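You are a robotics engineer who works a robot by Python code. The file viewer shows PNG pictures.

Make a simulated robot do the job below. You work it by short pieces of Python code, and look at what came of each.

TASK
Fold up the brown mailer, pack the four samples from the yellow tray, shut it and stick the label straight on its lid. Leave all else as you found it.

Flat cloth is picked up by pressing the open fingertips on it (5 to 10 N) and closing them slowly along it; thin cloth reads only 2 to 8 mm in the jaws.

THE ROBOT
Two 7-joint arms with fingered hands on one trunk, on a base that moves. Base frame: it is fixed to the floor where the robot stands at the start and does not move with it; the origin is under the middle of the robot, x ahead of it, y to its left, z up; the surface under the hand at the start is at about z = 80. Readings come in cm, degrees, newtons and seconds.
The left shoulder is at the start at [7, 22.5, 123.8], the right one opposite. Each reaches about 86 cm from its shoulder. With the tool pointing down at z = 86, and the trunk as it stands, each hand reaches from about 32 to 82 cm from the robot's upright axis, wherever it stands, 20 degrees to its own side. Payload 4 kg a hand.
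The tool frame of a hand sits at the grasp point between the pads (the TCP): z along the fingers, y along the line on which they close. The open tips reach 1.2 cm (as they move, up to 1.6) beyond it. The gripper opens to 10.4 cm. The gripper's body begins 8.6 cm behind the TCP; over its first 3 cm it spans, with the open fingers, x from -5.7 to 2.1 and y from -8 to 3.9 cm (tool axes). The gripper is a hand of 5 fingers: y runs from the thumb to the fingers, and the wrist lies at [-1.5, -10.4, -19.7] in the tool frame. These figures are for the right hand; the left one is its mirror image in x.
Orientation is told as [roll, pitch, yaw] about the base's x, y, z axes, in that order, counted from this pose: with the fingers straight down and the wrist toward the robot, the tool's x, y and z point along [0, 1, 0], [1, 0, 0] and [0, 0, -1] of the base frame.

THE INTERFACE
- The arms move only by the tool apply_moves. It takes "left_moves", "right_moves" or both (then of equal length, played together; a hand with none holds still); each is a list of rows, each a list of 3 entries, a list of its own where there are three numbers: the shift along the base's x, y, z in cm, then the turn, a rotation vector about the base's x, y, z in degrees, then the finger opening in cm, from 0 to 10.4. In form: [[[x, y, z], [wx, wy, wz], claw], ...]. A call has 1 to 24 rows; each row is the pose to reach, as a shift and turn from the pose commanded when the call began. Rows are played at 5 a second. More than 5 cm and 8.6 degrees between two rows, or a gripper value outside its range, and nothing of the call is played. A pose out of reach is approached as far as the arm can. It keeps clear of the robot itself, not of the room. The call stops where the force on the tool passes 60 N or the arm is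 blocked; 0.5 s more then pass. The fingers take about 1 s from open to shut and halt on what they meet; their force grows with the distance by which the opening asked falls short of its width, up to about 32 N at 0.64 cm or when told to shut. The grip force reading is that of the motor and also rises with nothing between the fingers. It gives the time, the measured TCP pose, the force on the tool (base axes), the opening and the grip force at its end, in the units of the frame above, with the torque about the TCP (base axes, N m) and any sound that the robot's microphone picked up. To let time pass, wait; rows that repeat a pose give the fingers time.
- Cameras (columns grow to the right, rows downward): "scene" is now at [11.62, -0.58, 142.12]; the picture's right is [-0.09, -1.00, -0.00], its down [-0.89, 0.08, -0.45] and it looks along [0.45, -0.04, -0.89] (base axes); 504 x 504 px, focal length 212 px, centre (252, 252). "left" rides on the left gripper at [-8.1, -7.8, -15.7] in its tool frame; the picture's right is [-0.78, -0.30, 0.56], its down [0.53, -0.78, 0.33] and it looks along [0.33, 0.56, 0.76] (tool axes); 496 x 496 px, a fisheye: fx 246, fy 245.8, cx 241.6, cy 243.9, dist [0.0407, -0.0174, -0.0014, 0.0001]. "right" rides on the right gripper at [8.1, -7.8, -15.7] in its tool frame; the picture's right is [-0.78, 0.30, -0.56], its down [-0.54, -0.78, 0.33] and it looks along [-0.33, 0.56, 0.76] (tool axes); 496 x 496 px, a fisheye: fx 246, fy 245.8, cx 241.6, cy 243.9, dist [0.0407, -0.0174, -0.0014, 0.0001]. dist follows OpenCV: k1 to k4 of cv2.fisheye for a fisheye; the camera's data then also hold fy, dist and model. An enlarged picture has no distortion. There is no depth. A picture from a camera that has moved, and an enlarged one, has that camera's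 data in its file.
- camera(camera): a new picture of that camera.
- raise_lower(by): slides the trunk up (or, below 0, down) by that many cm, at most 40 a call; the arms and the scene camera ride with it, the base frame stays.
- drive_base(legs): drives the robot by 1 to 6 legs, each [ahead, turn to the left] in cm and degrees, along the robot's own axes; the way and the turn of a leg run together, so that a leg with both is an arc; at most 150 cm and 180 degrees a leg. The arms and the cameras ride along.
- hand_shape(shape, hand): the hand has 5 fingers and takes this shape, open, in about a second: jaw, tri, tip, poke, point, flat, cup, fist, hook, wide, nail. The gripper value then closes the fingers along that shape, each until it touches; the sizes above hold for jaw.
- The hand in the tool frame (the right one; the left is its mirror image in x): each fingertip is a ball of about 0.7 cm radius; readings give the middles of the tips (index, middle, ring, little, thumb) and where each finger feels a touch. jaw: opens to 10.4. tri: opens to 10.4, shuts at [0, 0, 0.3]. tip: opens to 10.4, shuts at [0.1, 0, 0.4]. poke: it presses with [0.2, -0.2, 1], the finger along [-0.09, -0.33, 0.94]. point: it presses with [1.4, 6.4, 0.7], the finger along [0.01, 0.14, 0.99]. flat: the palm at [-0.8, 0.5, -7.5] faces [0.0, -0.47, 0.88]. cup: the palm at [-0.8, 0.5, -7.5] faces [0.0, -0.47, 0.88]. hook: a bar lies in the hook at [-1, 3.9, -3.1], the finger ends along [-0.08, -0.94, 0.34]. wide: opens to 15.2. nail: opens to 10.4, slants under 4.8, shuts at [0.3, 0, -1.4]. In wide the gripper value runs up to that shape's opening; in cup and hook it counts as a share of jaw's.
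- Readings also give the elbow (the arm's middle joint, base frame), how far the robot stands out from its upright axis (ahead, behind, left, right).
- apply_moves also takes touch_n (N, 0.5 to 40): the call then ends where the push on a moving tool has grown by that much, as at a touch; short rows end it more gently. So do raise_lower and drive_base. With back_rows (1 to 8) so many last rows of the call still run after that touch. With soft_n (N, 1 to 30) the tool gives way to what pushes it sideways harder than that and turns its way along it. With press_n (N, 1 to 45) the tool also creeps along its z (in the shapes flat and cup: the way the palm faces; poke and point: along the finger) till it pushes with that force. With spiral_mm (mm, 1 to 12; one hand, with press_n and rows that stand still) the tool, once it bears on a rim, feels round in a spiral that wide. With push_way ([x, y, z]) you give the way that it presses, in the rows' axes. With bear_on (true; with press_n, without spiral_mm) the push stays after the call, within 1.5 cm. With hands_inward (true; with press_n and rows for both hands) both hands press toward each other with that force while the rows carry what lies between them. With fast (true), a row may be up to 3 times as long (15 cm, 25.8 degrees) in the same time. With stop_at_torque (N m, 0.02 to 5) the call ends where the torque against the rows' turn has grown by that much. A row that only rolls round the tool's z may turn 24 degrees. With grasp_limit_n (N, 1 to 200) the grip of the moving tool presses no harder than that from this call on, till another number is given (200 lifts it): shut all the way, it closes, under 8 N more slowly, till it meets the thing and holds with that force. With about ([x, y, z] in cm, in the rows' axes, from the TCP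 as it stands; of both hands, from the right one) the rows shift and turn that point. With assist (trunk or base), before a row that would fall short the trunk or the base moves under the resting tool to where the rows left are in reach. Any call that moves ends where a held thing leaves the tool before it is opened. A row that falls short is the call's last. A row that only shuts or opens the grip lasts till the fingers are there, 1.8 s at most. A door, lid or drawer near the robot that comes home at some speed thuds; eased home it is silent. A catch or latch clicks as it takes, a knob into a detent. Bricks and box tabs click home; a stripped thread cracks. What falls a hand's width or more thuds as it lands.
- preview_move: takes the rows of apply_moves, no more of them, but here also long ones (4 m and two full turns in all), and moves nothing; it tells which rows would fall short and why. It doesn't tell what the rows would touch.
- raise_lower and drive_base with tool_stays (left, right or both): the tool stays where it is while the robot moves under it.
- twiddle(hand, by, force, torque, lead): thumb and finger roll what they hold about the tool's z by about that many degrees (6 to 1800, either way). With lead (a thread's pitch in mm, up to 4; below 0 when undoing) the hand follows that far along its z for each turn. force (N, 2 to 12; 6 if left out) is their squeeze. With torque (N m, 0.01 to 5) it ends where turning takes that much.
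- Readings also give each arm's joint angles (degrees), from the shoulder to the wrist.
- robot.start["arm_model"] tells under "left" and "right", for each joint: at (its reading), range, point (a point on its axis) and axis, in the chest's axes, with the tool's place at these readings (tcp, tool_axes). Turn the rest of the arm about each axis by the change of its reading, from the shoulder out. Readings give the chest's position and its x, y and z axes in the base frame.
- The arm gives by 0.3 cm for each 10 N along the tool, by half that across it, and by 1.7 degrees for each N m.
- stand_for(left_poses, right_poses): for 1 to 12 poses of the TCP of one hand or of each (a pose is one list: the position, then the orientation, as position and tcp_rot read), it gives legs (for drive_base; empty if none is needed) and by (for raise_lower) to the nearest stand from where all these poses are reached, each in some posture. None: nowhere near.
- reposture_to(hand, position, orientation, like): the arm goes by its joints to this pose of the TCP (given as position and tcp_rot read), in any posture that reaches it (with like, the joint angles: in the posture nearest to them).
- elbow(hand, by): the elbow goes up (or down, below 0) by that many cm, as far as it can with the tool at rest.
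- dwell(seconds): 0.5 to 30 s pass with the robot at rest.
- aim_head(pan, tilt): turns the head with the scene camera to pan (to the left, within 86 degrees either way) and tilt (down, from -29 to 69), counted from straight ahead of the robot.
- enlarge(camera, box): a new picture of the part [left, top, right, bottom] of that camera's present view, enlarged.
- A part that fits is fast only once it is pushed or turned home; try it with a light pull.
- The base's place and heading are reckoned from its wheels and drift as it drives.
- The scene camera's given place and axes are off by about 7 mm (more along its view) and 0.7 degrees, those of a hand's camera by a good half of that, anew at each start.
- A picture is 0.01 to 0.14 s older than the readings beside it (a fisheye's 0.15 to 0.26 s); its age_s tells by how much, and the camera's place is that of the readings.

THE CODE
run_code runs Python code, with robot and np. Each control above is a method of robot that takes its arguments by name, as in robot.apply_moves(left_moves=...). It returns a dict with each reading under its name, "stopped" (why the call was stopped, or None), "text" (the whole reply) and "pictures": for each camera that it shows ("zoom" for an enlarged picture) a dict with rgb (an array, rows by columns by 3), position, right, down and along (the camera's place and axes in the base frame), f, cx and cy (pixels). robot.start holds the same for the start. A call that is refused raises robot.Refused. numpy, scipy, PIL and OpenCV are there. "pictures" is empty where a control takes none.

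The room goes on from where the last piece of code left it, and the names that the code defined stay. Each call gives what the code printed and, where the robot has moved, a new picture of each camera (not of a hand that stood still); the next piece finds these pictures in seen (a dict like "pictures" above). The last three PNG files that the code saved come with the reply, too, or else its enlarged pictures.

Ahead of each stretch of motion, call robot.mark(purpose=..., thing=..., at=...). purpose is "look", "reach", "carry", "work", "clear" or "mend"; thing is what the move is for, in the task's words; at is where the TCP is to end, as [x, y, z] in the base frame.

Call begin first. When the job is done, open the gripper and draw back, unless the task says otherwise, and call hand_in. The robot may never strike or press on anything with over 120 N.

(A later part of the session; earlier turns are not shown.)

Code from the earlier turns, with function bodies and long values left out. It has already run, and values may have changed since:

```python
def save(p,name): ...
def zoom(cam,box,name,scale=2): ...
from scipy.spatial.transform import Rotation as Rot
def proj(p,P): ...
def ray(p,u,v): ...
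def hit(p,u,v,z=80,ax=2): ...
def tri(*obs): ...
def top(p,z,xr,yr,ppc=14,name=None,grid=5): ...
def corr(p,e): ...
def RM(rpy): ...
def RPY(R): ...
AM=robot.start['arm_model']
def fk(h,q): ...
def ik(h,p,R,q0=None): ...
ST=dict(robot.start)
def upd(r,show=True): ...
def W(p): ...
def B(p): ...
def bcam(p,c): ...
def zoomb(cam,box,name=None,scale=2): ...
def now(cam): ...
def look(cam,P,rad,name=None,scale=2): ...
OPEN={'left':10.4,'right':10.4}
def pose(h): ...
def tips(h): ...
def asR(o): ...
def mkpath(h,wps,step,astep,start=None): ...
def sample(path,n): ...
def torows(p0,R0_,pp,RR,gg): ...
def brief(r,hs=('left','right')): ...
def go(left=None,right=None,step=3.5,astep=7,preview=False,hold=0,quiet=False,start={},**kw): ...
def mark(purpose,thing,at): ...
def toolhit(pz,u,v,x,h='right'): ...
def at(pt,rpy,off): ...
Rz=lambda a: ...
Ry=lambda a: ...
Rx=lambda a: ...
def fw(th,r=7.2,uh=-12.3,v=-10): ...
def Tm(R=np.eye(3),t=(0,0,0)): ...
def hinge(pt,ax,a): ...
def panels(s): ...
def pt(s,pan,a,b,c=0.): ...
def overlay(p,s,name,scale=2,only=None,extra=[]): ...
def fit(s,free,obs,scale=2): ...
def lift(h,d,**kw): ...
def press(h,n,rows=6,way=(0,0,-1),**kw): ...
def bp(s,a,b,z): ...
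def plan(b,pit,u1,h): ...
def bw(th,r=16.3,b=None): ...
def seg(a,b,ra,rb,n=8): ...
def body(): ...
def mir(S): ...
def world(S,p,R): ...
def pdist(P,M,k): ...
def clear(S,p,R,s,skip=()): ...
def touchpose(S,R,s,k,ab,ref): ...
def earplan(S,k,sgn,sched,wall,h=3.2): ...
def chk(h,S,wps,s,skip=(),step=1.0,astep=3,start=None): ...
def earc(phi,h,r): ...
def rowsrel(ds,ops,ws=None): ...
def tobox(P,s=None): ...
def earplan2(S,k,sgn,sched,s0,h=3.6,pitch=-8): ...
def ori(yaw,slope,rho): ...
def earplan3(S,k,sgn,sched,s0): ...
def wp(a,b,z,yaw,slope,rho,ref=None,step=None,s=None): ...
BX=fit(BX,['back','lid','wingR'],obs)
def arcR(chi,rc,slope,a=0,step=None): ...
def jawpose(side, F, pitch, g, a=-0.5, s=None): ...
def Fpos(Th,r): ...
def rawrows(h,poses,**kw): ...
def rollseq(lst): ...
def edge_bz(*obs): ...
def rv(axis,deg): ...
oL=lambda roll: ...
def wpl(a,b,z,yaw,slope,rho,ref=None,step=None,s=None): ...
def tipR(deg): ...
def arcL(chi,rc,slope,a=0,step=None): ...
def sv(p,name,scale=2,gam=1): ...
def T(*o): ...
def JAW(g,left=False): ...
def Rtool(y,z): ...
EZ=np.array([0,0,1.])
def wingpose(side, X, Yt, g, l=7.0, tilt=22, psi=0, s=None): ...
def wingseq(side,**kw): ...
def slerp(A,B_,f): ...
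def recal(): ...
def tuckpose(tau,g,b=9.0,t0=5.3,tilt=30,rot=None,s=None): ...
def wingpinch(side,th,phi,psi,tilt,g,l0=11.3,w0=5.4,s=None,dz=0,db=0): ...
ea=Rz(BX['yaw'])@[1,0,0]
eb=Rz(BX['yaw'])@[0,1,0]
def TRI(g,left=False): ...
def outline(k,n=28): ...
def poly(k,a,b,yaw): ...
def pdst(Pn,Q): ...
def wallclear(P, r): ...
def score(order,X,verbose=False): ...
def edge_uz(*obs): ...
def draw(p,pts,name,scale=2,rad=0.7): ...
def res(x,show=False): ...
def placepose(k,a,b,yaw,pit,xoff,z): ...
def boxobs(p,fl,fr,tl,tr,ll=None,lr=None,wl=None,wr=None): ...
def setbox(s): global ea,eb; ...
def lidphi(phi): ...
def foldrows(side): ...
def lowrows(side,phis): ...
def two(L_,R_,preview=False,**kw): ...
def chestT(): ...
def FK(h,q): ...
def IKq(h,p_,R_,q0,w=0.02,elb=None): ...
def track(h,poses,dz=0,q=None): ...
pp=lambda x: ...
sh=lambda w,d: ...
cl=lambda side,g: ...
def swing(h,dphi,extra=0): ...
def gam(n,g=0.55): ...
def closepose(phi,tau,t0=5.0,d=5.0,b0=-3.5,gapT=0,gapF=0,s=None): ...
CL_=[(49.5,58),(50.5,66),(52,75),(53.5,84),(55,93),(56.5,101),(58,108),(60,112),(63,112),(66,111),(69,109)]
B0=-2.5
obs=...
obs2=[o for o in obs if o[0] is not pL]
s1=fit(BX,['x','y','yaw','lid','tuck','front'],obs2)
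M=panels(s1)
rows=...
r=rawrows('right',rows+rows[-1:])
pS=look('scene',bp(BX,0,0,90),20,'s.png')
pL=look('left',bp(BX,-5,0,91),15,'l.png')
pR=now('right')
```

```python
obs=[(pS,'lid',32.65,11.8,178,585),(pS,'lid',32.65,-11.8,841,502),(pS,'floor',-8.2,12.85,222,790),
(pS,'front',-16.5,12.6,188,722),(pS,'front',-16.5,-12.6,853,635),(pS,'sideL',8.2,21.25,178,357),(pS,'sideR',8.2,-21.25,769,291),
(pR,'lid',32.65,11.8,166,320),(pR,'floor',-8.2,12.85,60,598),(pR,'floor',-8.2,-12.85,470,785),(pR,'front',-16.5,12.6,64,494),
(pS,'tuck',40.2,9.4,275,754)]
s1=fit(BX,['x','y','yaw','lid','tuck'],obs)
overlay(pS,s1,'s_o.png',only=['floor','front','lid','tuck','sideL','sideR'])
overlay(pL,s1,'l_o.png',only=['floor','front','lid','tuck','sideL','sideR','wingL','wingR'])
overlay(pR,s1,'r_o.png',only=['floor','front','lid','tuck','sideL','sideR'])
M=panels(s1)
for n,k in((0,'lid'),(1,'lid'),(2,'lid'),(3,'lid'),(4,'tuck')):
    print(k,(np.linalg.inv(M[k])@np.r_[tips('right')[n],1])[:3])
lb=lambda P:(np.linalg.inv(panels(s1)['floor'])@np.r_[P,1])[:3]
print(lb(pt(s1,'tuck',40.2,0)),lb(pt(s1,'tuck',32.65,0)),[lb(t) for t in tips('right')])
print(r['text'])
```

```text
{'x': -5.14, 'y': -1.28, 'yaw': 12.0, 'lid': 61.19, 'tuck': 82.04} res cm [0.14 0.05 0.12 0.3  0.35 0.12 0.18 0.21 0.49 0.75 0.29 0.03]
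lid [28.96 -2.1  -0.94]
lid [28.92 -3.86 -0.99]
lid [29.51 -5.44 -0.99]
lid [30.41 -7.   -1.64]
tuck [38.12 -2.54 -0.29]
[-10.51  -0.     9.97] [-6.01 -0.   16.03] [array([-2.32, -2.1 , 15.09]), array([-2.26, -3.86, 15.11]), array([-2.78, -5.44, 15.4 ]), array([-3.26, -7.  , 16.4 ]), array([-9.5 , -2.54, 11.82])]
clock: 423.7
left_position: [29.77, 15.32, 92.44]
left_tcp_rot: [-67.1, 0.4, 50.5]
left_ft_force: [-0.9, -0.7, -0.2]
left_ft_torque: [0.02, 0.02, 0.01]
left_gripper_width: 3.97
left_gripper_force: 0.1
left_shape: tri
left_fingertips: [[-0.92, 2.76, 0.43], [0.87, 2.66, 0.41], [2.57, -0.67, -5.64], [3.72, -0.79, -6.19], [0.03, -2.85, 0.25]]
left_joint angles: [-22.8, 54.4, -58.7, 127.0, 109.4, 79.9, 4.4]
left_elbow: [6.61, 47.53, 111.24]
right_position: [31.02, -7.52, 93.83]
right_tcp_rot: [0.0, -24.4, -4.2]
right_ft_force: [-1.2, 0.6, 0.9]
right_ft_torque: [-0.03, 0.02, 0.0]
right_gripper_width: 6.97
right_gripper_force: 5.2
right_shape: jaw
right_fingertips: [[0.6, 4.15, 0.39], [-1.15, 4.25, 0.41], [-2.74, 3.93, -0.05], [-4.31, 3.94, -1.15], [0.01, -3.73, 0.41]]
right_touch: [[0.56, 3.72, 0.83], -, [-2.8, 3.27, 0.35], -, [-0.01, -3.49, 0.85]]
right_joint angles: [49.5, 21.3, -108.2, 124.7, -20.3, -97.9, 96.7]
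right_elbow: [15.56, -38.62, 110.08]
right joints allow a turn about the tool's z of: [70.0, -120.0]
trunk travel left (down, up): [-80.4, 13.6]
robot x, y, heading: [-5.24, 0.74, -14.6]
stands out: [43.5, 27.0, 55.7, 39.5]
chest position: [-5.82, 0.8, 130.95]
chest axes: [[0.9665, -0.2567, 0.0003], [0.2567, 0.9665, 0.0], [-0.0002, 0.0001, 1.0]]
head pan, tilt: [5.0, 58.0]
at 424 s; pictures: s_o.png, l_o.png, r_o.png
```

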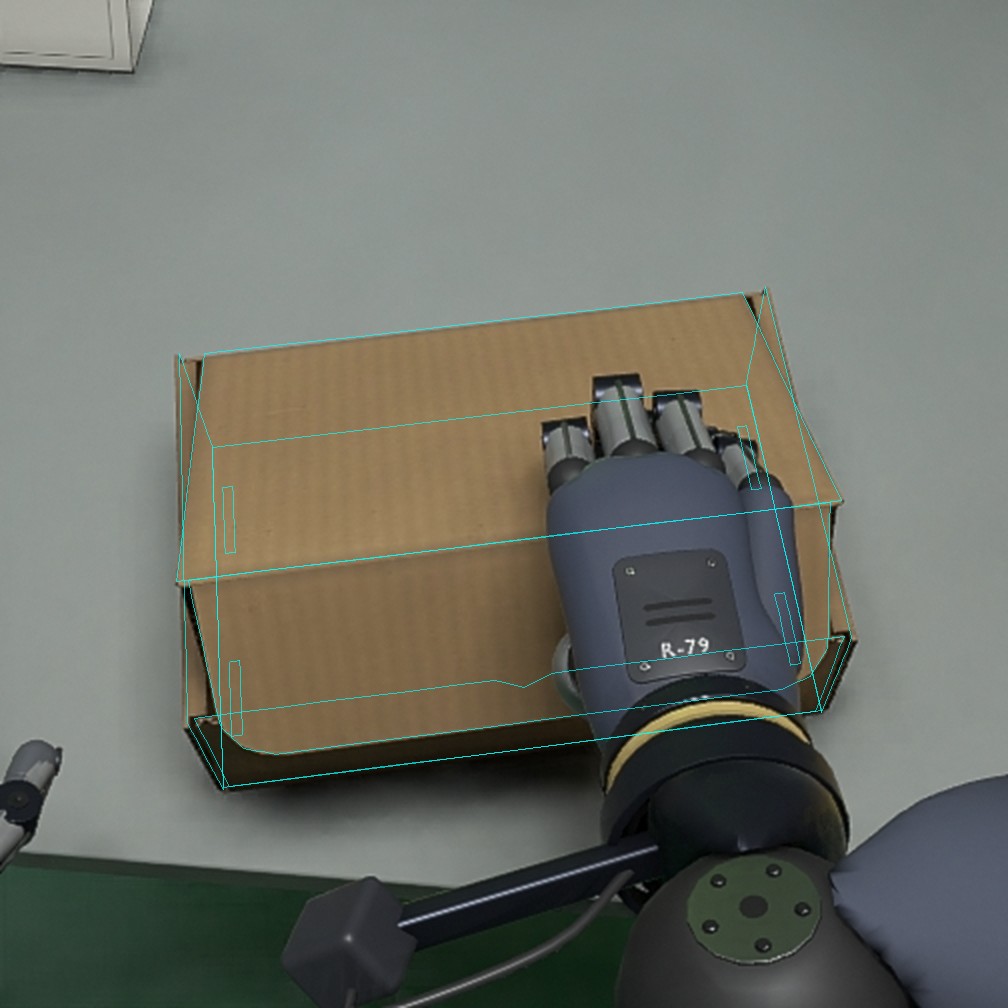

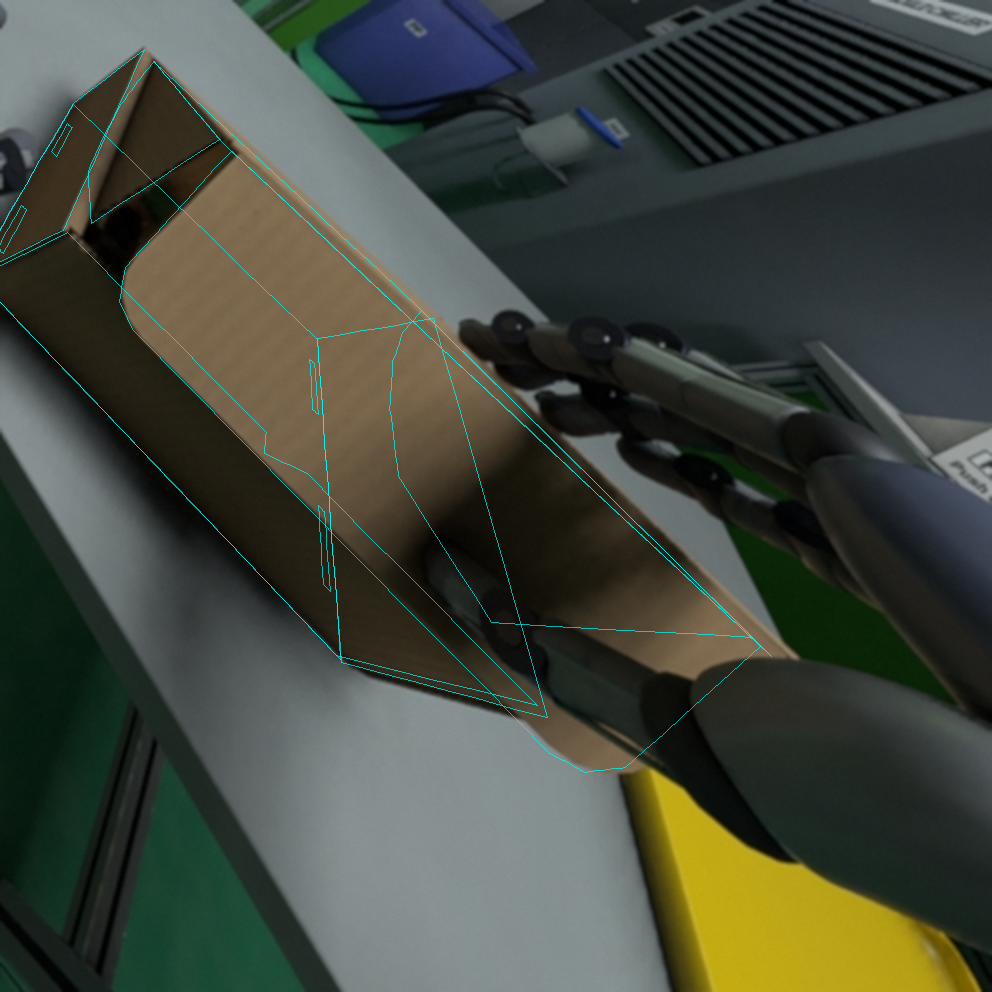

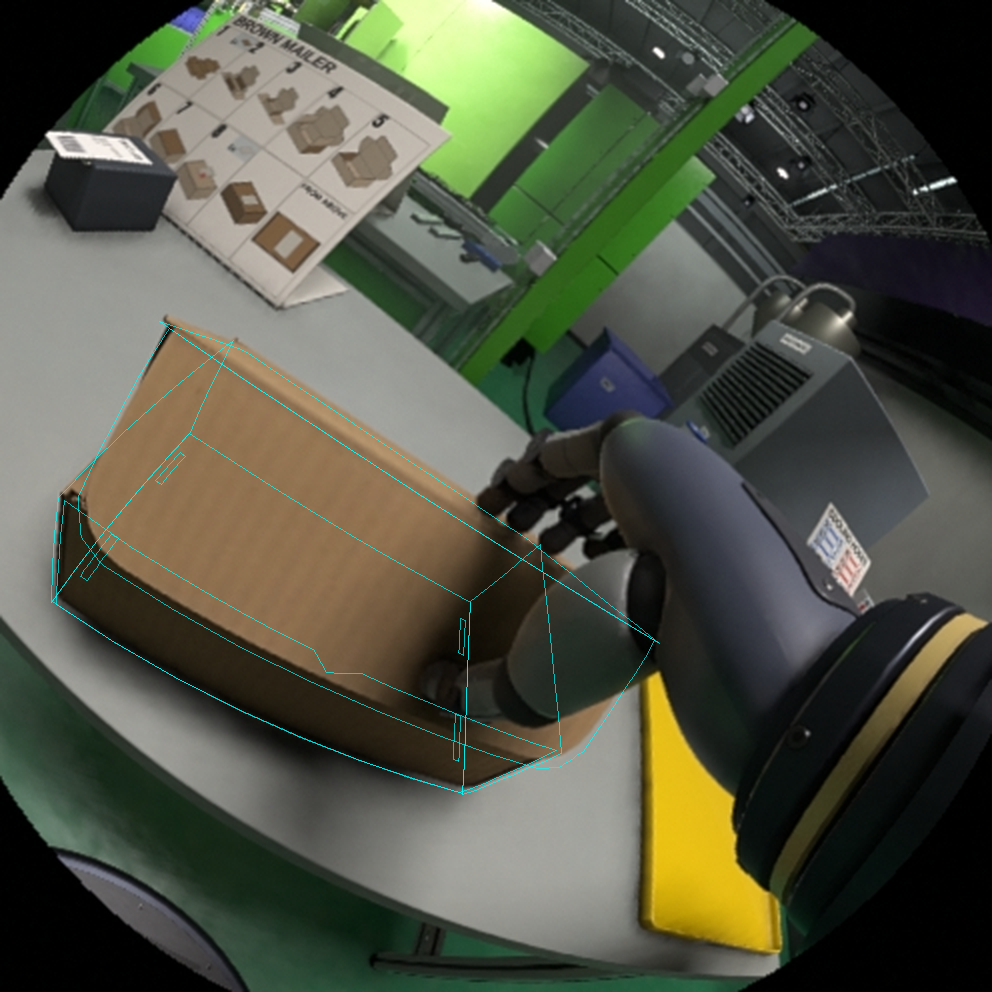

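```python
s1['tuck']=88; BX.update(s1); setbox(BX)
am=robot.start['arm_model']['left']
print([j['range'] for j in am['joints']] if 'joints' in am else am.keys())
print(pose('left')[1].round(2))
```

```text
dict_keys(['at', 'range', 'point', 'axis', 'slides', 'tcp', 'tool_axes'])
[[-0.36  0.42  0.84]
 [ 0.16  0.91 -0.39]
 [-0.92 -0.01 -0.39]]
at 424 s; pictures: none, as the robot has not moved
```

```python
print(AM['left']['range']); print(AM['right']['range'])
q0=np.array(ST['left_joint angles'],float); p0,Rl0=pose('left')
def interp(wps,p0,R0_,n=8):
    out=[]
    for p_,R_ in wps:
        R_=asR(R_)
        for f in np.linspace(0,1,n+1)[1:]: out.append((p0+(p_-p0)*f,slerp(R0_,R_,f)))
        p0,R0_=p_,R_
    return out
Sr,rr=world(JAW(5.5),*pose('right'))
for psi in (0,-30,-50,-70,-90):
  for tb in (30,50,65):
    for ta in (0,):
        z=-EZ*np.cos(np.radians(tb))-eb*np.sin(np.radians(tb))
        # y: rotate about z
        y0=ea; y=Rot.from_rotvec(z*np.radians(-psi)).apply(y0)
        Rt=Rtool(y,z)
        S=TRI(0,True)
        pt_=bp(BX,11,-2,85.0)
        P,rad=world(S,pt_,Rt)
        loc=(P-bp(BX,0,0,0))@np.c_[ea,eb,EZ]
        m=(loc[:,2]<89)&(loc[:,1]<13.5)
        i=np.argmin(np.where(m,loc[:,0]-rad,99)); d=(loc[i,0]-rad[i])-8.35
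        pt_=pt_-ea*d
        P,rad=world(S,pt_,Rt)
        dr=(np.linalg.norm(P[:,None]-Sr[None],axis=2)-rad[:,None]-rr[None]).min()
        wps=[(bp(BX,3,21,94),slerp(Rl0,Rt,0.4)),(bp(BX,13,12,91),slerp(Rl0,Rt,0.8)),(pt_,Rt)]
        print(psi,tb,'rot',round(np.degrees(Rot.from_matrix(Rt@Rl0.T).magnitude())),'contact b,z',loc[i,1:].round(1),'dR',round(dr,1),clear(S,pt_,Rt,BX),track('left',interp(wps,p0,Rl0,5)))
```

```text
[[-66.0, 170.0], [-23.0, 147.0], [-147.0, 147.0], [2.0, 144.0], [-164.0, 164.0], [-115.0, 115.0], [-172.0, 172.0]]
[[-66.0, 170.0], [-23.0, 147.0], [-147.0, 147.0], [2.0, 144.0], [-164.0, 164.0], [-115.0, 115.0], [-172.0, 172.0]]
0 30 rot 64 contact b,z [-0.4 88.5] dR 5.6 {'lid': 0.0, 'back': 0.0, 'table': 3.5, 'wingL': 3.8} (np.float64(3.15), array([ 46.,  43.,   1.,  15.,   1.,  40., 134.]), array([  84.,   20., -146.,   90.,  163.,   37.,    4.]))
0 50 rot 56 contact b,z [ 1.9 88.9] dR 8.6 {'lid': -0.6, 'wingL': -0.5, 'back': 0.2, 'inL': 1.2} (np.float64(0.0), array([ 46.,  61.,  62.,  16.,   1.,  40., 134.]), array([ 43.,  38., -85.,  85., 163.,  19., -38.]))
0 65 rot 53 contact b,z [10.  88.9] dR 12.3 {'lid': -2.6, 'wingL': -2.6, 'back': -2.5, 'inL': -2.4} (np.float64(0.0), array([ 46.,  50.,  90.,  17.,  43.,  41., 160.]), array([ 20.,  27., -46.,  73., 110.,  -8.,  -4.]))
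-30 30 rot 85 contact b,z [ 1.3 88.5] dR 4.5 {'lid': -0.2, 'back': -0.2, 'wingL': 2.1, 'spL': 3.5} (np.float64(0.0), array([ 46.,  60.,  46.,  17.,   1.,  41., 112.]), array([  56.,   37., -101.,   87.,  163.,   17.,  -60.]))
-30 50 rot 75 contact b,z [ 3.9 88.6] dR 8.7 {'lid': -1.8, 'wingL': -1.8, 'inL': -1.5, 'spL': -1.5} (np.float64(0.0), array([ 46.,  59.,  62.,  18.,  52.,  41., 132.]), array([ 41.,  36., -85.,  74.,  59.,  16.,  40.]))
-30 65 rot 71 contact b,z [12.8 87. ] dR 13.3 {'sideL': -0.9, 'back': -0.6, 'beL': -0.6, 'spL': -0.3} (np.float64(0.0), array([ 46.,  50.,  59.,  18.,  54.,  41., 102.]), array([ 42.,  27., -88.,  50.,  42.,  40.,  70.]))
-50 30 rot 100 contact b,z [ 2.6 88.7] dR 6.8 {'back': 0.1, 'lid': 0.1, 'wingL': 2.2, 'inL': 2.6} (np.float64(0.0), array([ 46.,  61.,  50.,  18.,  53.,  41., 145.]), array([ 54.,  38., -97.,  80.,  59.,   5.,  26.]))
-50 50 rot 91 contact b,z [ 5.5 88.7] dR 10.9 {'sideL': -2.0, 'back': -1.9, 'beL': -1.7, 'spL': -1.7} (np.float64(0.0), array([ 46.,  57.,  57.,  19.,  55.,  41., 119.]), array([ 44.,  34., -90.,  65.,  34.,  32.,  53.]))
-50 65 rot 86 contact b,z [13.4 85.8] dR 14.2 {'lid': -0.7, 'wingL': -0.7, 'sideL': -0.2, 'back': 0.1} (np.float64(0.0), array([ 46.,  45.,  61.,  19.,  56.,  41., 108.]), array([ 41.,  22., -86.,  37.,  30.,  57.,  64.]))
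-70 30 rot 117 contact b,z [ 3.5 88.9] dR 9.8 {'lid': 0.2, 'back': 0.2, 'wingL': 2.2, 'inL': 2.6} (np.float64(0.0), array([ 46.,  58.,  41.,  19.,  55.,  41., 117.]), array([  60.,   35., -106.,   73.,   19.,   21.,   55.]))
-70 50 rot 108 contact b,z [ 6.9 88.9] dR 13.6 {'sideL': -0.8, 'back': -0.7, 'beL': -0.6, 'lid': -0.5} (np.float64(0.0), array([ 46.,  53.,  57.,  20.,  57.,  41., 119.]), array([ 45.,  30., -90.,  54.,  17.,  47.,  52.]))
-70 65 rot 103 contact b,z [ 8.2 86.7] dR 14.5 {'sideL': -0.7, 'table': -0.6, 'back': -0.5, 'beL': -0.5} (np.float64(0.0), array([ 46.,  40.,  62.,  20.,  58.,  40., 118.]), array([ 41.,  17., -85.,  27.,  21.,  73.,  53.]))
-90 30 rot 135 contact b,z [ 3.9 88.7] dR 10.6 {'back': 0.1, 'lid': 0.1, 'wingL': 1.2, 'sideL': 3.2} (np.float64(0.0), array([ 47.,  56.,  45.,  20.,  57.,  42., 113.]), array([  59.,   33., -102.,   66.,   -3.,   35.,   59.]))
-90 50 rot 126 contact b,z [ 7.8 88.9] dR 12.1 {'back': 0.2, 'lid': 0.2, 'sideL': 0.5, 'beL': 0.7} (np.float64(0.0), array([ 46.,  49.,  58.,  21.,  59.,  41., 121.]), array([ 47.,  26., -89.,  44.,   6.,  61.,  45.]))
-90 65 rot 120 contact b,z [ 8.5 86.2] dR 12.5 {'table': -0.7, 'back': 0.1, 'sideL': 0.5, 'beL': 0.6} (np.float64(0.66), array([ 46.,  31.,  62.,   5.,  60.,  24., 123.]), array([ 43.,   8., -85.,   7.,  12.,  91.,  43.]))
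at 424 s; pictures: none, as the robot has not moved
```

```python
res=[]
for g in (0,4):
 for psi in (-10,-30,-50,-70):
  for tb in (20,35):
    for ta in (0,12,24):
        z=-EZ*np.cos(np.radians(tb))-eb*np.sin(np.radians(tb)); z=z*np.cos(np.radians(ta))-ea*np.sin(np.radians(ta))
        y=Rot.from_rotvec(z*np.radians(-psi)).apply(ea)
        Rt=Rtool(y,z); S=TRI(g,True)
        pt_=bp(BX,11,-2,86.3)
        P,rad=world(S,pt_,Rt)
        loc=(P-bp(BX,0,0,0))@np.c_[ea,eb,EZ]
        m=(loc[:,2]<88.7)&(loc[:,1]<13.5)
        i=np.argmin(np.where(m,loc[:,0]-rad,99)); d=(loc[i,0]-rad[i])-8.35
        pt_=pt_-ea*d
        P,rad=world(S,pt_,Rt)
        dr=(np.linalg.norm(P[:,None]-Sr[None],axis=2)-rad[:,None]-rr[None]).min()
        if g==4 and psi>-60: continue
        wps=[(bp(BX,3,21,94),slerp(Rl0,Rt,0.4)),(bp(BX,13,12,91),slerp(Rl0,Rt,0.8)),(pt_,Rt)]
        t_=track('left',interp(wps,p0,Rl0,4))
        print(g,psi,tb,ta,'rot',round(np.degrees(Rot.from_matrix(Rt@Rl0.T).magnitude())),'b,z',loc[i,1:].round(1),'dR',round(dr,1),clear(S,pt_,Rt,BX,skip=('back',)),t_[0],t_[1].min(),t_[2])
```

```text
0 -10 20 0 rot 76 b,z [-1.2 88.3] dR 3.9 {'lid': -0.0, 'table': 5.0, 'floor': 5.4, 'tuck': 5.7} 4.8 1.0 [  86.   21. -146.   93.  163.   37.  -10.]
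0 -10 20 12 rot 75 b,z [-1.1 88.3] dR 4.1 {'lid': -0.1, 'table': 4.9, 'floor': 5.4, 'tuck': 5.5} 4.02 1.0 [  86.   21. -146.   93.  163.   37.   -8.]
0 -10 20 24 rot 73 b,z [-1.  88.3] dR 4.4 {'lid': -0.1, 'table': 4.9, 'wingL': 5.2, 'tuck': 5.3} 3.4 1.0 [  86.   21. -146.   93.  163.   37.   -7.]
0 -10 35 0 rot 68 b,z [-0.7 88. ] dR 5.2 {'lid': -0.2, 'wingL': 2.4, 'tuck': 3.7, 'table': 4.8} 0.0 1.0 [  74.   32. -127.   94.  163.   35.  -21.]
0 -10 35 12 rot 67 b,z [-0.1 88.7] dR 5.8 {'lid': 0.1, 'wingL': 2.2, 'tuck': 3.9, 'inL': 4.6} 0.0 1.0 [  67.   35. -117.   93.  163.   31.  -29.]
0 -10 35 24 rot 66 b,z [-0.  88.6] dR 6.1 {'lid': 0.1, 'wingL': 1.8, 'tuck': 3.8, 'inL': 4.2} 0.0 1.0 [  62.   37. -110.   92.  163.   29.  -33.]
0 -30 20 0 rot 90 b,z [-0.6 88.1] dR 3.0 {'lid': -0.2, 'wingL': 4.9, 'table': 5.1, 'floor': 5.3} 0.0 1.0 [  87.   22. -143.   94.  163.   31.  -28.]
0 -30 20 12 rot 87 b,z [-0.4 88. ] dR 4.1 {'lid': -0.2, 'wingL': 3.8, 'table': 5.0, 'floor': 5.3} 0.0 1.0 [  73.   34. -122.   92.  163.   24.  -45.]
0 -30 20 24 rot 83 b,z [ 0.3 88.6] dR 5.5 {'lid': 0.1, 'wingL': 3.0, 'inL': 4.6, 'spL': 4.6} 0.0 1.0 [  62.   38. -107.   90.  163.   18.  -52.]
0 -30 35 0 rot 82 b,z [ 0.4 88.3] dR 5.4 {'lid': -0.2, 'wingL': 1.7, 'inL': 3.5, 'spL': 3.5} 0.0 13.0 [ 53.  40. -97.  89. 151.  15. -48.]
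0 -30 35 12 rot 79 b,z [ 1.3 88.6] dR 7.0 {'lid': 0.0, 'wingL': 0.9, 'inL': 2.1, 'spL': 2.1} 0.0 17.0 [ 46.  40. -89.  85. 127.   8. -27.]
0 -30 35 24 rot 76 b,z [ 1.5 88.4] dR 8.3 {'lid': -0.2, 'wingL': -0.0, 'inL': 0.9, 'spL': 0.9} 0.0 18.0 [ 39.  39. -79.  82.  73.   5.  26.]
0 -50 20 0 rot 106 b,z [ 0.4 88.6] dR 4.5 {'lid': 0.1, 'wingL': 4.9, 'table': 5.1, 'floor': 5.3} 0.0 10.0 [  73.   34. -120.   88.  154.   12.  -56.]
0 -50 20 12 rot 101 b,z [ 0.8 88.3] dR 7.0 {'lid': -0.0, 'wingL': 3.4, 'inL': 4.1, 'spL': 4.1} 0.0 18.0 [  60.   39. -103.   83.   57.    3.   35.]
0 -50 20 24 rot 95 b,z [ 1.7 88.6] dR 9.2 {'lid': 0.1, 'wingL': 2.0, 'inL': 2.2, 'spL': 2.2} 0.0 18.0 [  58.   38. -104.   78.   40.   14.   59.]
0 -50 35 0 rot 98 b,z [ 1.6 88.5] dR 7.6 {'lid': -0.0, 'wingL': 1.8, 'inL': 2.5, 'spL': 2.5} 0.0 18.0 [ 52.  39. -94.  81.  49.   8.  35.]
0 -50 35 12 rot 94 b,z [ 2.7 88.5] dR 10.1 {'lid': -0.2, 'wingL': 0.5, 'sideL': 0.5, 'spL': 0.5} 0.0 19.0 [ 50.  38. -96.  74.  34.  22.  57.]
0 -50 35 24 rot 89 b,z [ 4.3 88.7] dR 12.2 {'sideL': -1.1, 'spL': -0.8, 'beL': -0.8, 'inL': -0.7} 0.0 19.0 [ 47.  35. -93.  65.  29.  34.  67.]
0 -70 20 0 rot 122 b,z [ 0.9 88.5] dR 7.5 {'lid': 0.1, 'tuck': 5.0, 'table': 5.0, 'floor': 5.2} 0.0 18.0 [  73.   34. -119.   82.   32.    8.   50.]
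0 -70 20 12 rot 116 b,z [ 1.9 88.6] dR 10.8 {'lid': 0.1, 'wingL': 3.5, 'sideL': 3.6, 'inL': 3.6} 0.0 19.0 [  63.   35. -108.   72.   12.   25.   70.]
0 -70 20 24 rot 109 b,z [ 3.1 88.3] dR 12.8 {'lid': -0.1, 'sideL': 1.5, 'wingL': 1.7, 'spL': 1.7} 0.0 19.0 [ 54.  33. -99.  61.  10.  41.  76.]
0 -70 35 0 rot 115 b,z [ 2.8 88.7] dR 10.6 {'lid': -0.0, 'wingL': 1.8, 'sideL': 2.4, 'inL': 2.4} 0.0 19.0 [  56.   37. -101.   74.   18.   24.   54.]
0 -70 35 12 rot 110 b,z [ 4.5 88.7] dR 13.0 {'lid': 0.1, 'sideL': 0.6, 'spL': 0.9, 'beL': 0.9} 0.0 20.0 [ 50.  33. -94.  59.  12.  44.  64.]
0 -70 35 24 rot 105 b,z [13.4 88.5] dR 13.2 {'sideL': 0.0, 'beL': 0.2, 'lid': 0.2, 'spL': 0.4} 0.0 20.0 [ 46.  25. -90.  43.  13.  62.  71.]
4 -70 20 0 rot 122 b,z [ 1.9 87.9] dR 7.7 {'lid': -0.0, 'table': 4.0, 'floor': 4.1, 'tuck': 5.4} 0.0 18.0 [  73.   34. -120.   81.   32.    9.   50.]
4 -70 20 12 rot 116 b,z [ 2.7 88. ] dR 11.0 {'lid': 0.1, 'wingL': 3.7, 'floor': 3.8, 'sideL': 3.8} 0.0 19.0 [  63.   35. -108.   71.   12.   26.   70.]
4 -70 20 24 rot 109 b,z [-0.4 84.4] dR 13.3 {'lid': 0.1, 'sideL': 1.8, 'wingL': 2.1, 'spL': 2.1} 0.0 19.0 [ 54.  32. -99.  59.  10.  42.  77.]
4 -70 35 0 rot 115 b,z [ 3.4 88.2] dR 10.7 {'lid': -0.1, 'wingL': 2.0, 'sideL': 2.5, 'inL': 2.5} 0.0 19.0 [  56.   37. -101.   73.   18.   24.   54.]
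4 -70 35 12 rot 110 b,z [ 4.8 88.3] dR 13.2 {'lid': 0.1, 'sideL': 0.7, 'beL': 1.0, 'spL': 1.0} 0.0 20.0 [ 50.  32. -94.  59.  12.  44.  64.]
4 -70 35 24 rot 105 b,z [-1. 84.] dR 13.7 {'sideL': 0.3, 'lid': 0.4, 'beL': 0.5, 'spL': 0.7} 0.0 20.0 [ 46.  25. -90.  41.  13.  63.  71.]
at 424 s; pictures: none, as the robot has not moved
```

```python
psi,tb,ta=-65,20,14
z=-EZ*np.cos(np.radians(tb))-eb*np.sin(np.radians(tb)); z=z*np.cos(np.radians(ta))-ea*np.sin(np.radians(ta))
y=Rot.from_rotvec(z*np.radians(-psi)).apply(ea)
RBS=Rtool(y,z); S=TRI(1,True)
pt_=bp(BX,11,-4.5,85.5); P,rad=world(S,pt_,RBS); loc=(P-bp(BX,0,0,0))@np.c_[ea,eb,EZ]
m=(loc[:,2]<88.7)&(loc[:,1]<13.5); i=np.argmin(np.where(m,loc[:,0]-rad,99)); d=(loc[i,0]-rad[i])-8.35
PBS=pt_-ea*(d-0.15); print(PBS,RPY(RBS),loc[i],tobox(PBS))
wl=[(bp(BX,0,21,94),slerp(Rl0,RBS,0.25),3),(bp(BX,9,18,94),slerp(Rl0,RBS,0.55),2),(bp(BX,13.5,8,91),slerp(Rl0,RBS,0.85),1),(PBS+ea*2.2+eb*1.5+EZ*0.7,RBS,1),(PBS,RBS,1,1.0)]
chk('left',TRI(3,True),wl[:-1],BX)
print(track('left',interp([w[:2] for w in wl],p0,Rl0,5)))
go(left=wl,preview=True)
```

```text
[ 6.29 -3.45 85.5 ] [-22.83 -25.35 -47.67] [ 9.86  0.25 88.22] [10.73 -4.5  85.5 ]
[('lid', (2.2, [8.1, -1.5, 86.2])), ('back', (2.2, [8.1, -1.5, 86.2])), ('sideL', (2.8, [4.3, 14.0, 92.7])), ('spL', (3.0, [4.3, 14.0, 92.7])), ('wingL', (3.0, [4.9, 13.0, 92.3]))]
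(np.float64(0.0), array([ 45.,  54.,  37.,  18.,  54.,  40., 101.]), array([  62.,   31., -108.,   69.,   19.,   22.,   68.]))
20 rows; every row is in reach
left fingertips at the last pose, as now bent (base frame): [[48.1, -12.8, 86.6], [49.7, -12.4, 86.0], [50.7, -6.0, 89.0], [51.8, -5.3, 89.0], [46.6, -8.1, 84.0]]
at 424 s; pictures: scene
```

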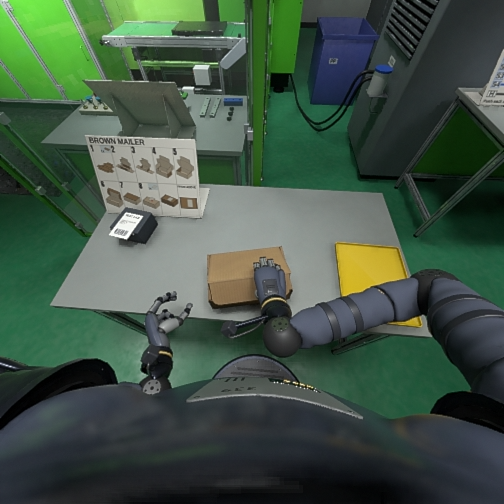

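```python
mark('reach','mailer back wall (steady it)',PBS)
r=go(left=wl)
pS=look('scene',bp(BX,0,0,90),20,'s.png'); overlay(pS,BX,'s_o.png',only=['floor','front','lid','tuck','sideL','sideR'])
```

```text
t 428.4 stopped: None
  left [ 6.23 -3.38 85.48] [-22.8 -25.5 -47.7] F [ 0.07  0.12 -0.4 ] T [ 0.02  0.01 -0.01] w 1.11 gf 0.1 q [  59.   32. -103.   70.   10.   22.   74.]
  right [-10.49  -5.27  93.63] [ -0.  -24.5  10.6] F [ 0.63 -0.04  1.6 ] T [-0.02 -0.01 -0.02] w 5.77 gf 5.0 q [  50.   21. -108.  125.  -20.  -98.   97.]
  | right_touch: [[0.52, 3.27, 0.84], [-1.06, 3.41, 0.77], -, -, [0.03, -3.1, 0.8]]
  | left joints allow a turn about the tool's z of: [60.0, -210.0]
at 428 s; pictures: scene, right, left, s.png, s_o.png
```

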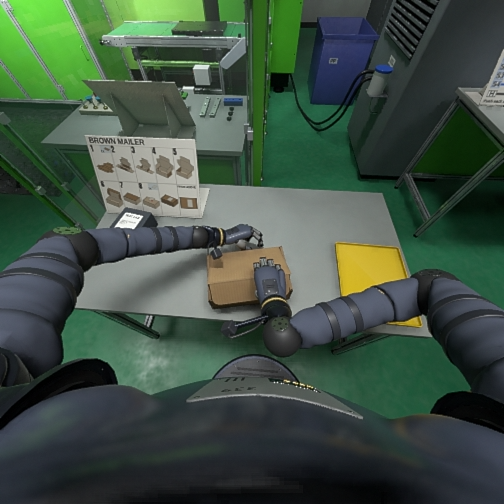

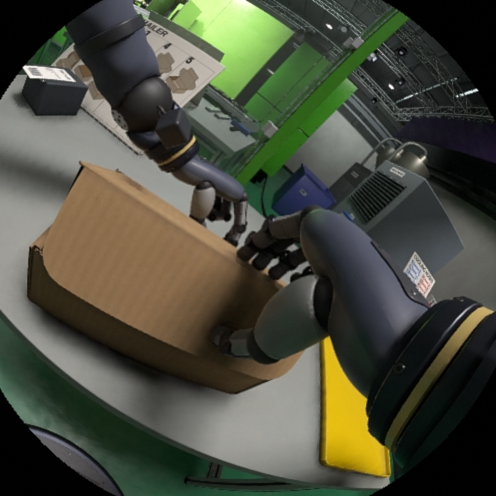

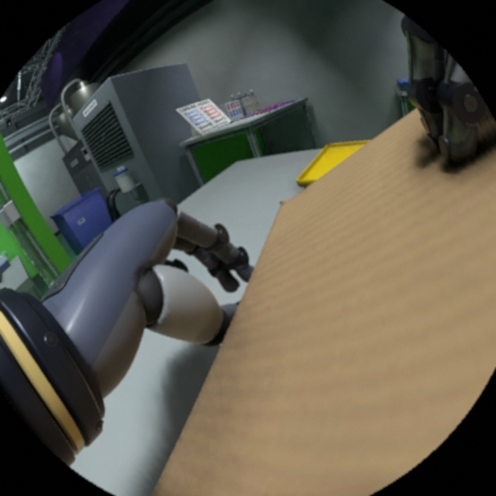

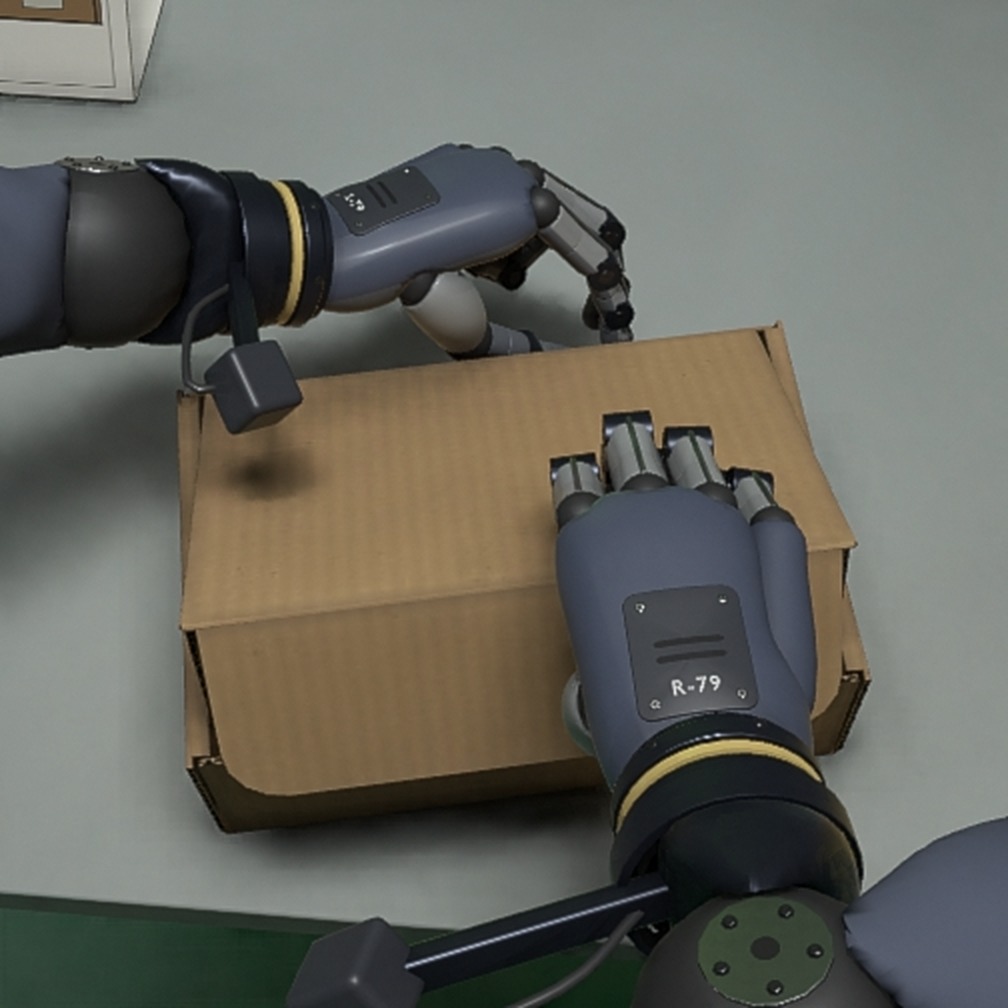

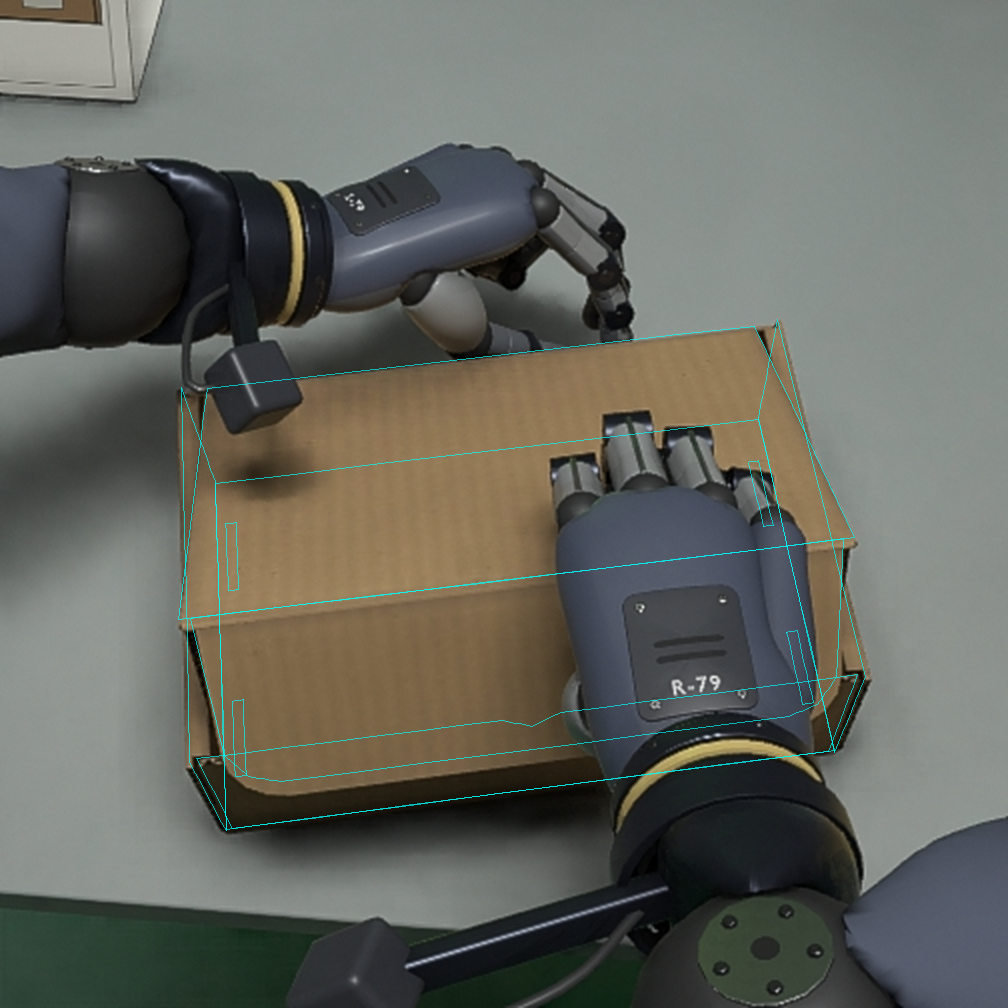

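```python
pR=now('right')
obs=[(pS,'lid',32.65,11.8,181,628),(pS,'lid',32.65,-11.8,855,545),(pS,'floor',-8.2,12.85,225,831),(pS,'floor',-8.2,-12.85,837,752),
(pS,'front',-16.5,12.6,192,761),(pS,'front',-16.5,-12.6,865,675),(pS,'sideL',8.2,21.25,181,392),(pS,'sideR',8.2,-21.25,781,323),
(pS,'tuck',40.2,9.4,280,795)]
s1=fit(BX,['x','y','yaw','lid','tuck'],obs)
M=panels(s1)
for n,k in((0,'lid'),(1,'lid'),(2,'lid'),(3,'lid'),(4,'tuck')):
    print(k,(np.linalg.inv(M[k])@np.r_[tips('right')[n],1])[:3])
setbox(s1)
print([tobox(t) for t in tips('left')])
print('now',tobox(pose('right')[0]),RPY(pose('right')[1]))
seq=[(61.5,92,5.0,3.9),(60.5,97,5.0,4.2),(59.7,102,5.0,4.5),(59.2,107,5.0,4.8),(59,112,5.0,5.0)]
rows=[closepose(ph,ta,t0=t0,d=d,b0=B0) for ph,ta,t0,d in seq]
for x in rows: print(tobox(x[0]),RPY(x[1]),x[2])
```

```text
{'x': -5.23, 'y': -1.31, 'yaw': 12.01, 'lid': 62.03, 'tuck': 84.48} res cm [0.02 0.01 0.08 0.08 0.21 0.27 0.07 0.11 0.06]
lid [28.9 -2.2 -0.7]
lid [28.84 -3.89 -0.81]
lid [29.3  -5.71 -0.86]
lid [30.52 -7.11 -1.31]
tuck [37.64 -2.69 -0.25]
[array([10.46, -5.81, 85.94]), array([12.04, -5.27, 85.43]), array([13.32, -0.13, 88.88]), array([14.43,  0.71, 89.02]), array([10.07, -3.56, 84.69])]
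now [-5.97 -2.78 93.63] [ -0.   -24.5   10.63]
[-5.82 -2.5  94.1 ] [  0.   -22.74  12.01] 5.923098476379286
[-5.42 -2.5  94.14] [  0.   -22.83  12.01] 5.875927619921388
[-5.03 -2.5  94.13] [  0.   -22.98  12.01] 5.798799848329722
[-4.66 -2.5  94.07] [  0.   -23.26  12.01] 5.692633783049168
[-4.37 -2.5  93.97] [ -0.   -24.32  12.01] 5.501272815359185
at 428 s; pictures: none, as the robot has not moved
```

```python
rows=[(x[0]+ea*o,x[1],5.5) for x,o in zip(rows,(0.3,0.45,0.6,0.7,0.8))]
mark('work','mailer tuck flap',rows[-1][0])
r=rawrows('right',rows+rows[-1:],touch_n=14); brief(r)
BX['lid']=59; BX['tuck']=110
pS=look('scene',bp(BX,0,0,90),20,'s.png'); overlay(pS,BX,'s_o.png',only=['floor','front','lid','tuck','sideL','sideR'])
pR=look('right',bp(BX,-8,4,90),12,'r.png')
```

```text
t 430.1 stopped: stopped in row 6 (right hand): the held thing left the tool; the commanded pose is now the measured one
  left [ 6.32 -3.2  85.47] [-23.1 -25.6 -48.2] F [ 2.01  0.23 -0.8 ] T [-0.06  0.04 -0.17] w 0.98 gf 0.1 q [  59.   32. -104.   69.   10.   23.   74.]
  right [-8.53 -4.47 94.2 ] [ -0.1 -23.1  12.2] F [-3.27 -0.15  2.1 ] T [-0.06  0.14 -0.01] w 5.65 gf 0.1 q [  51.   22. -105.  123.  -16.  -93.   95.]
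  | left_touch: [-, -, -, -, [-1.11, -3.58, -4.81]]
  | right_touch: [-, -, -, -, [-0.04, -3.32, 0.72]]
  | right joints allow a turn about the tool's z of: [70.0, -110.0]
  | stopped in row 6 (right hand): the held thing left the tool; the commanded pose is now the measured one
at 430 s; pictures: scene, right, s.png, s_o.png, r.png
```

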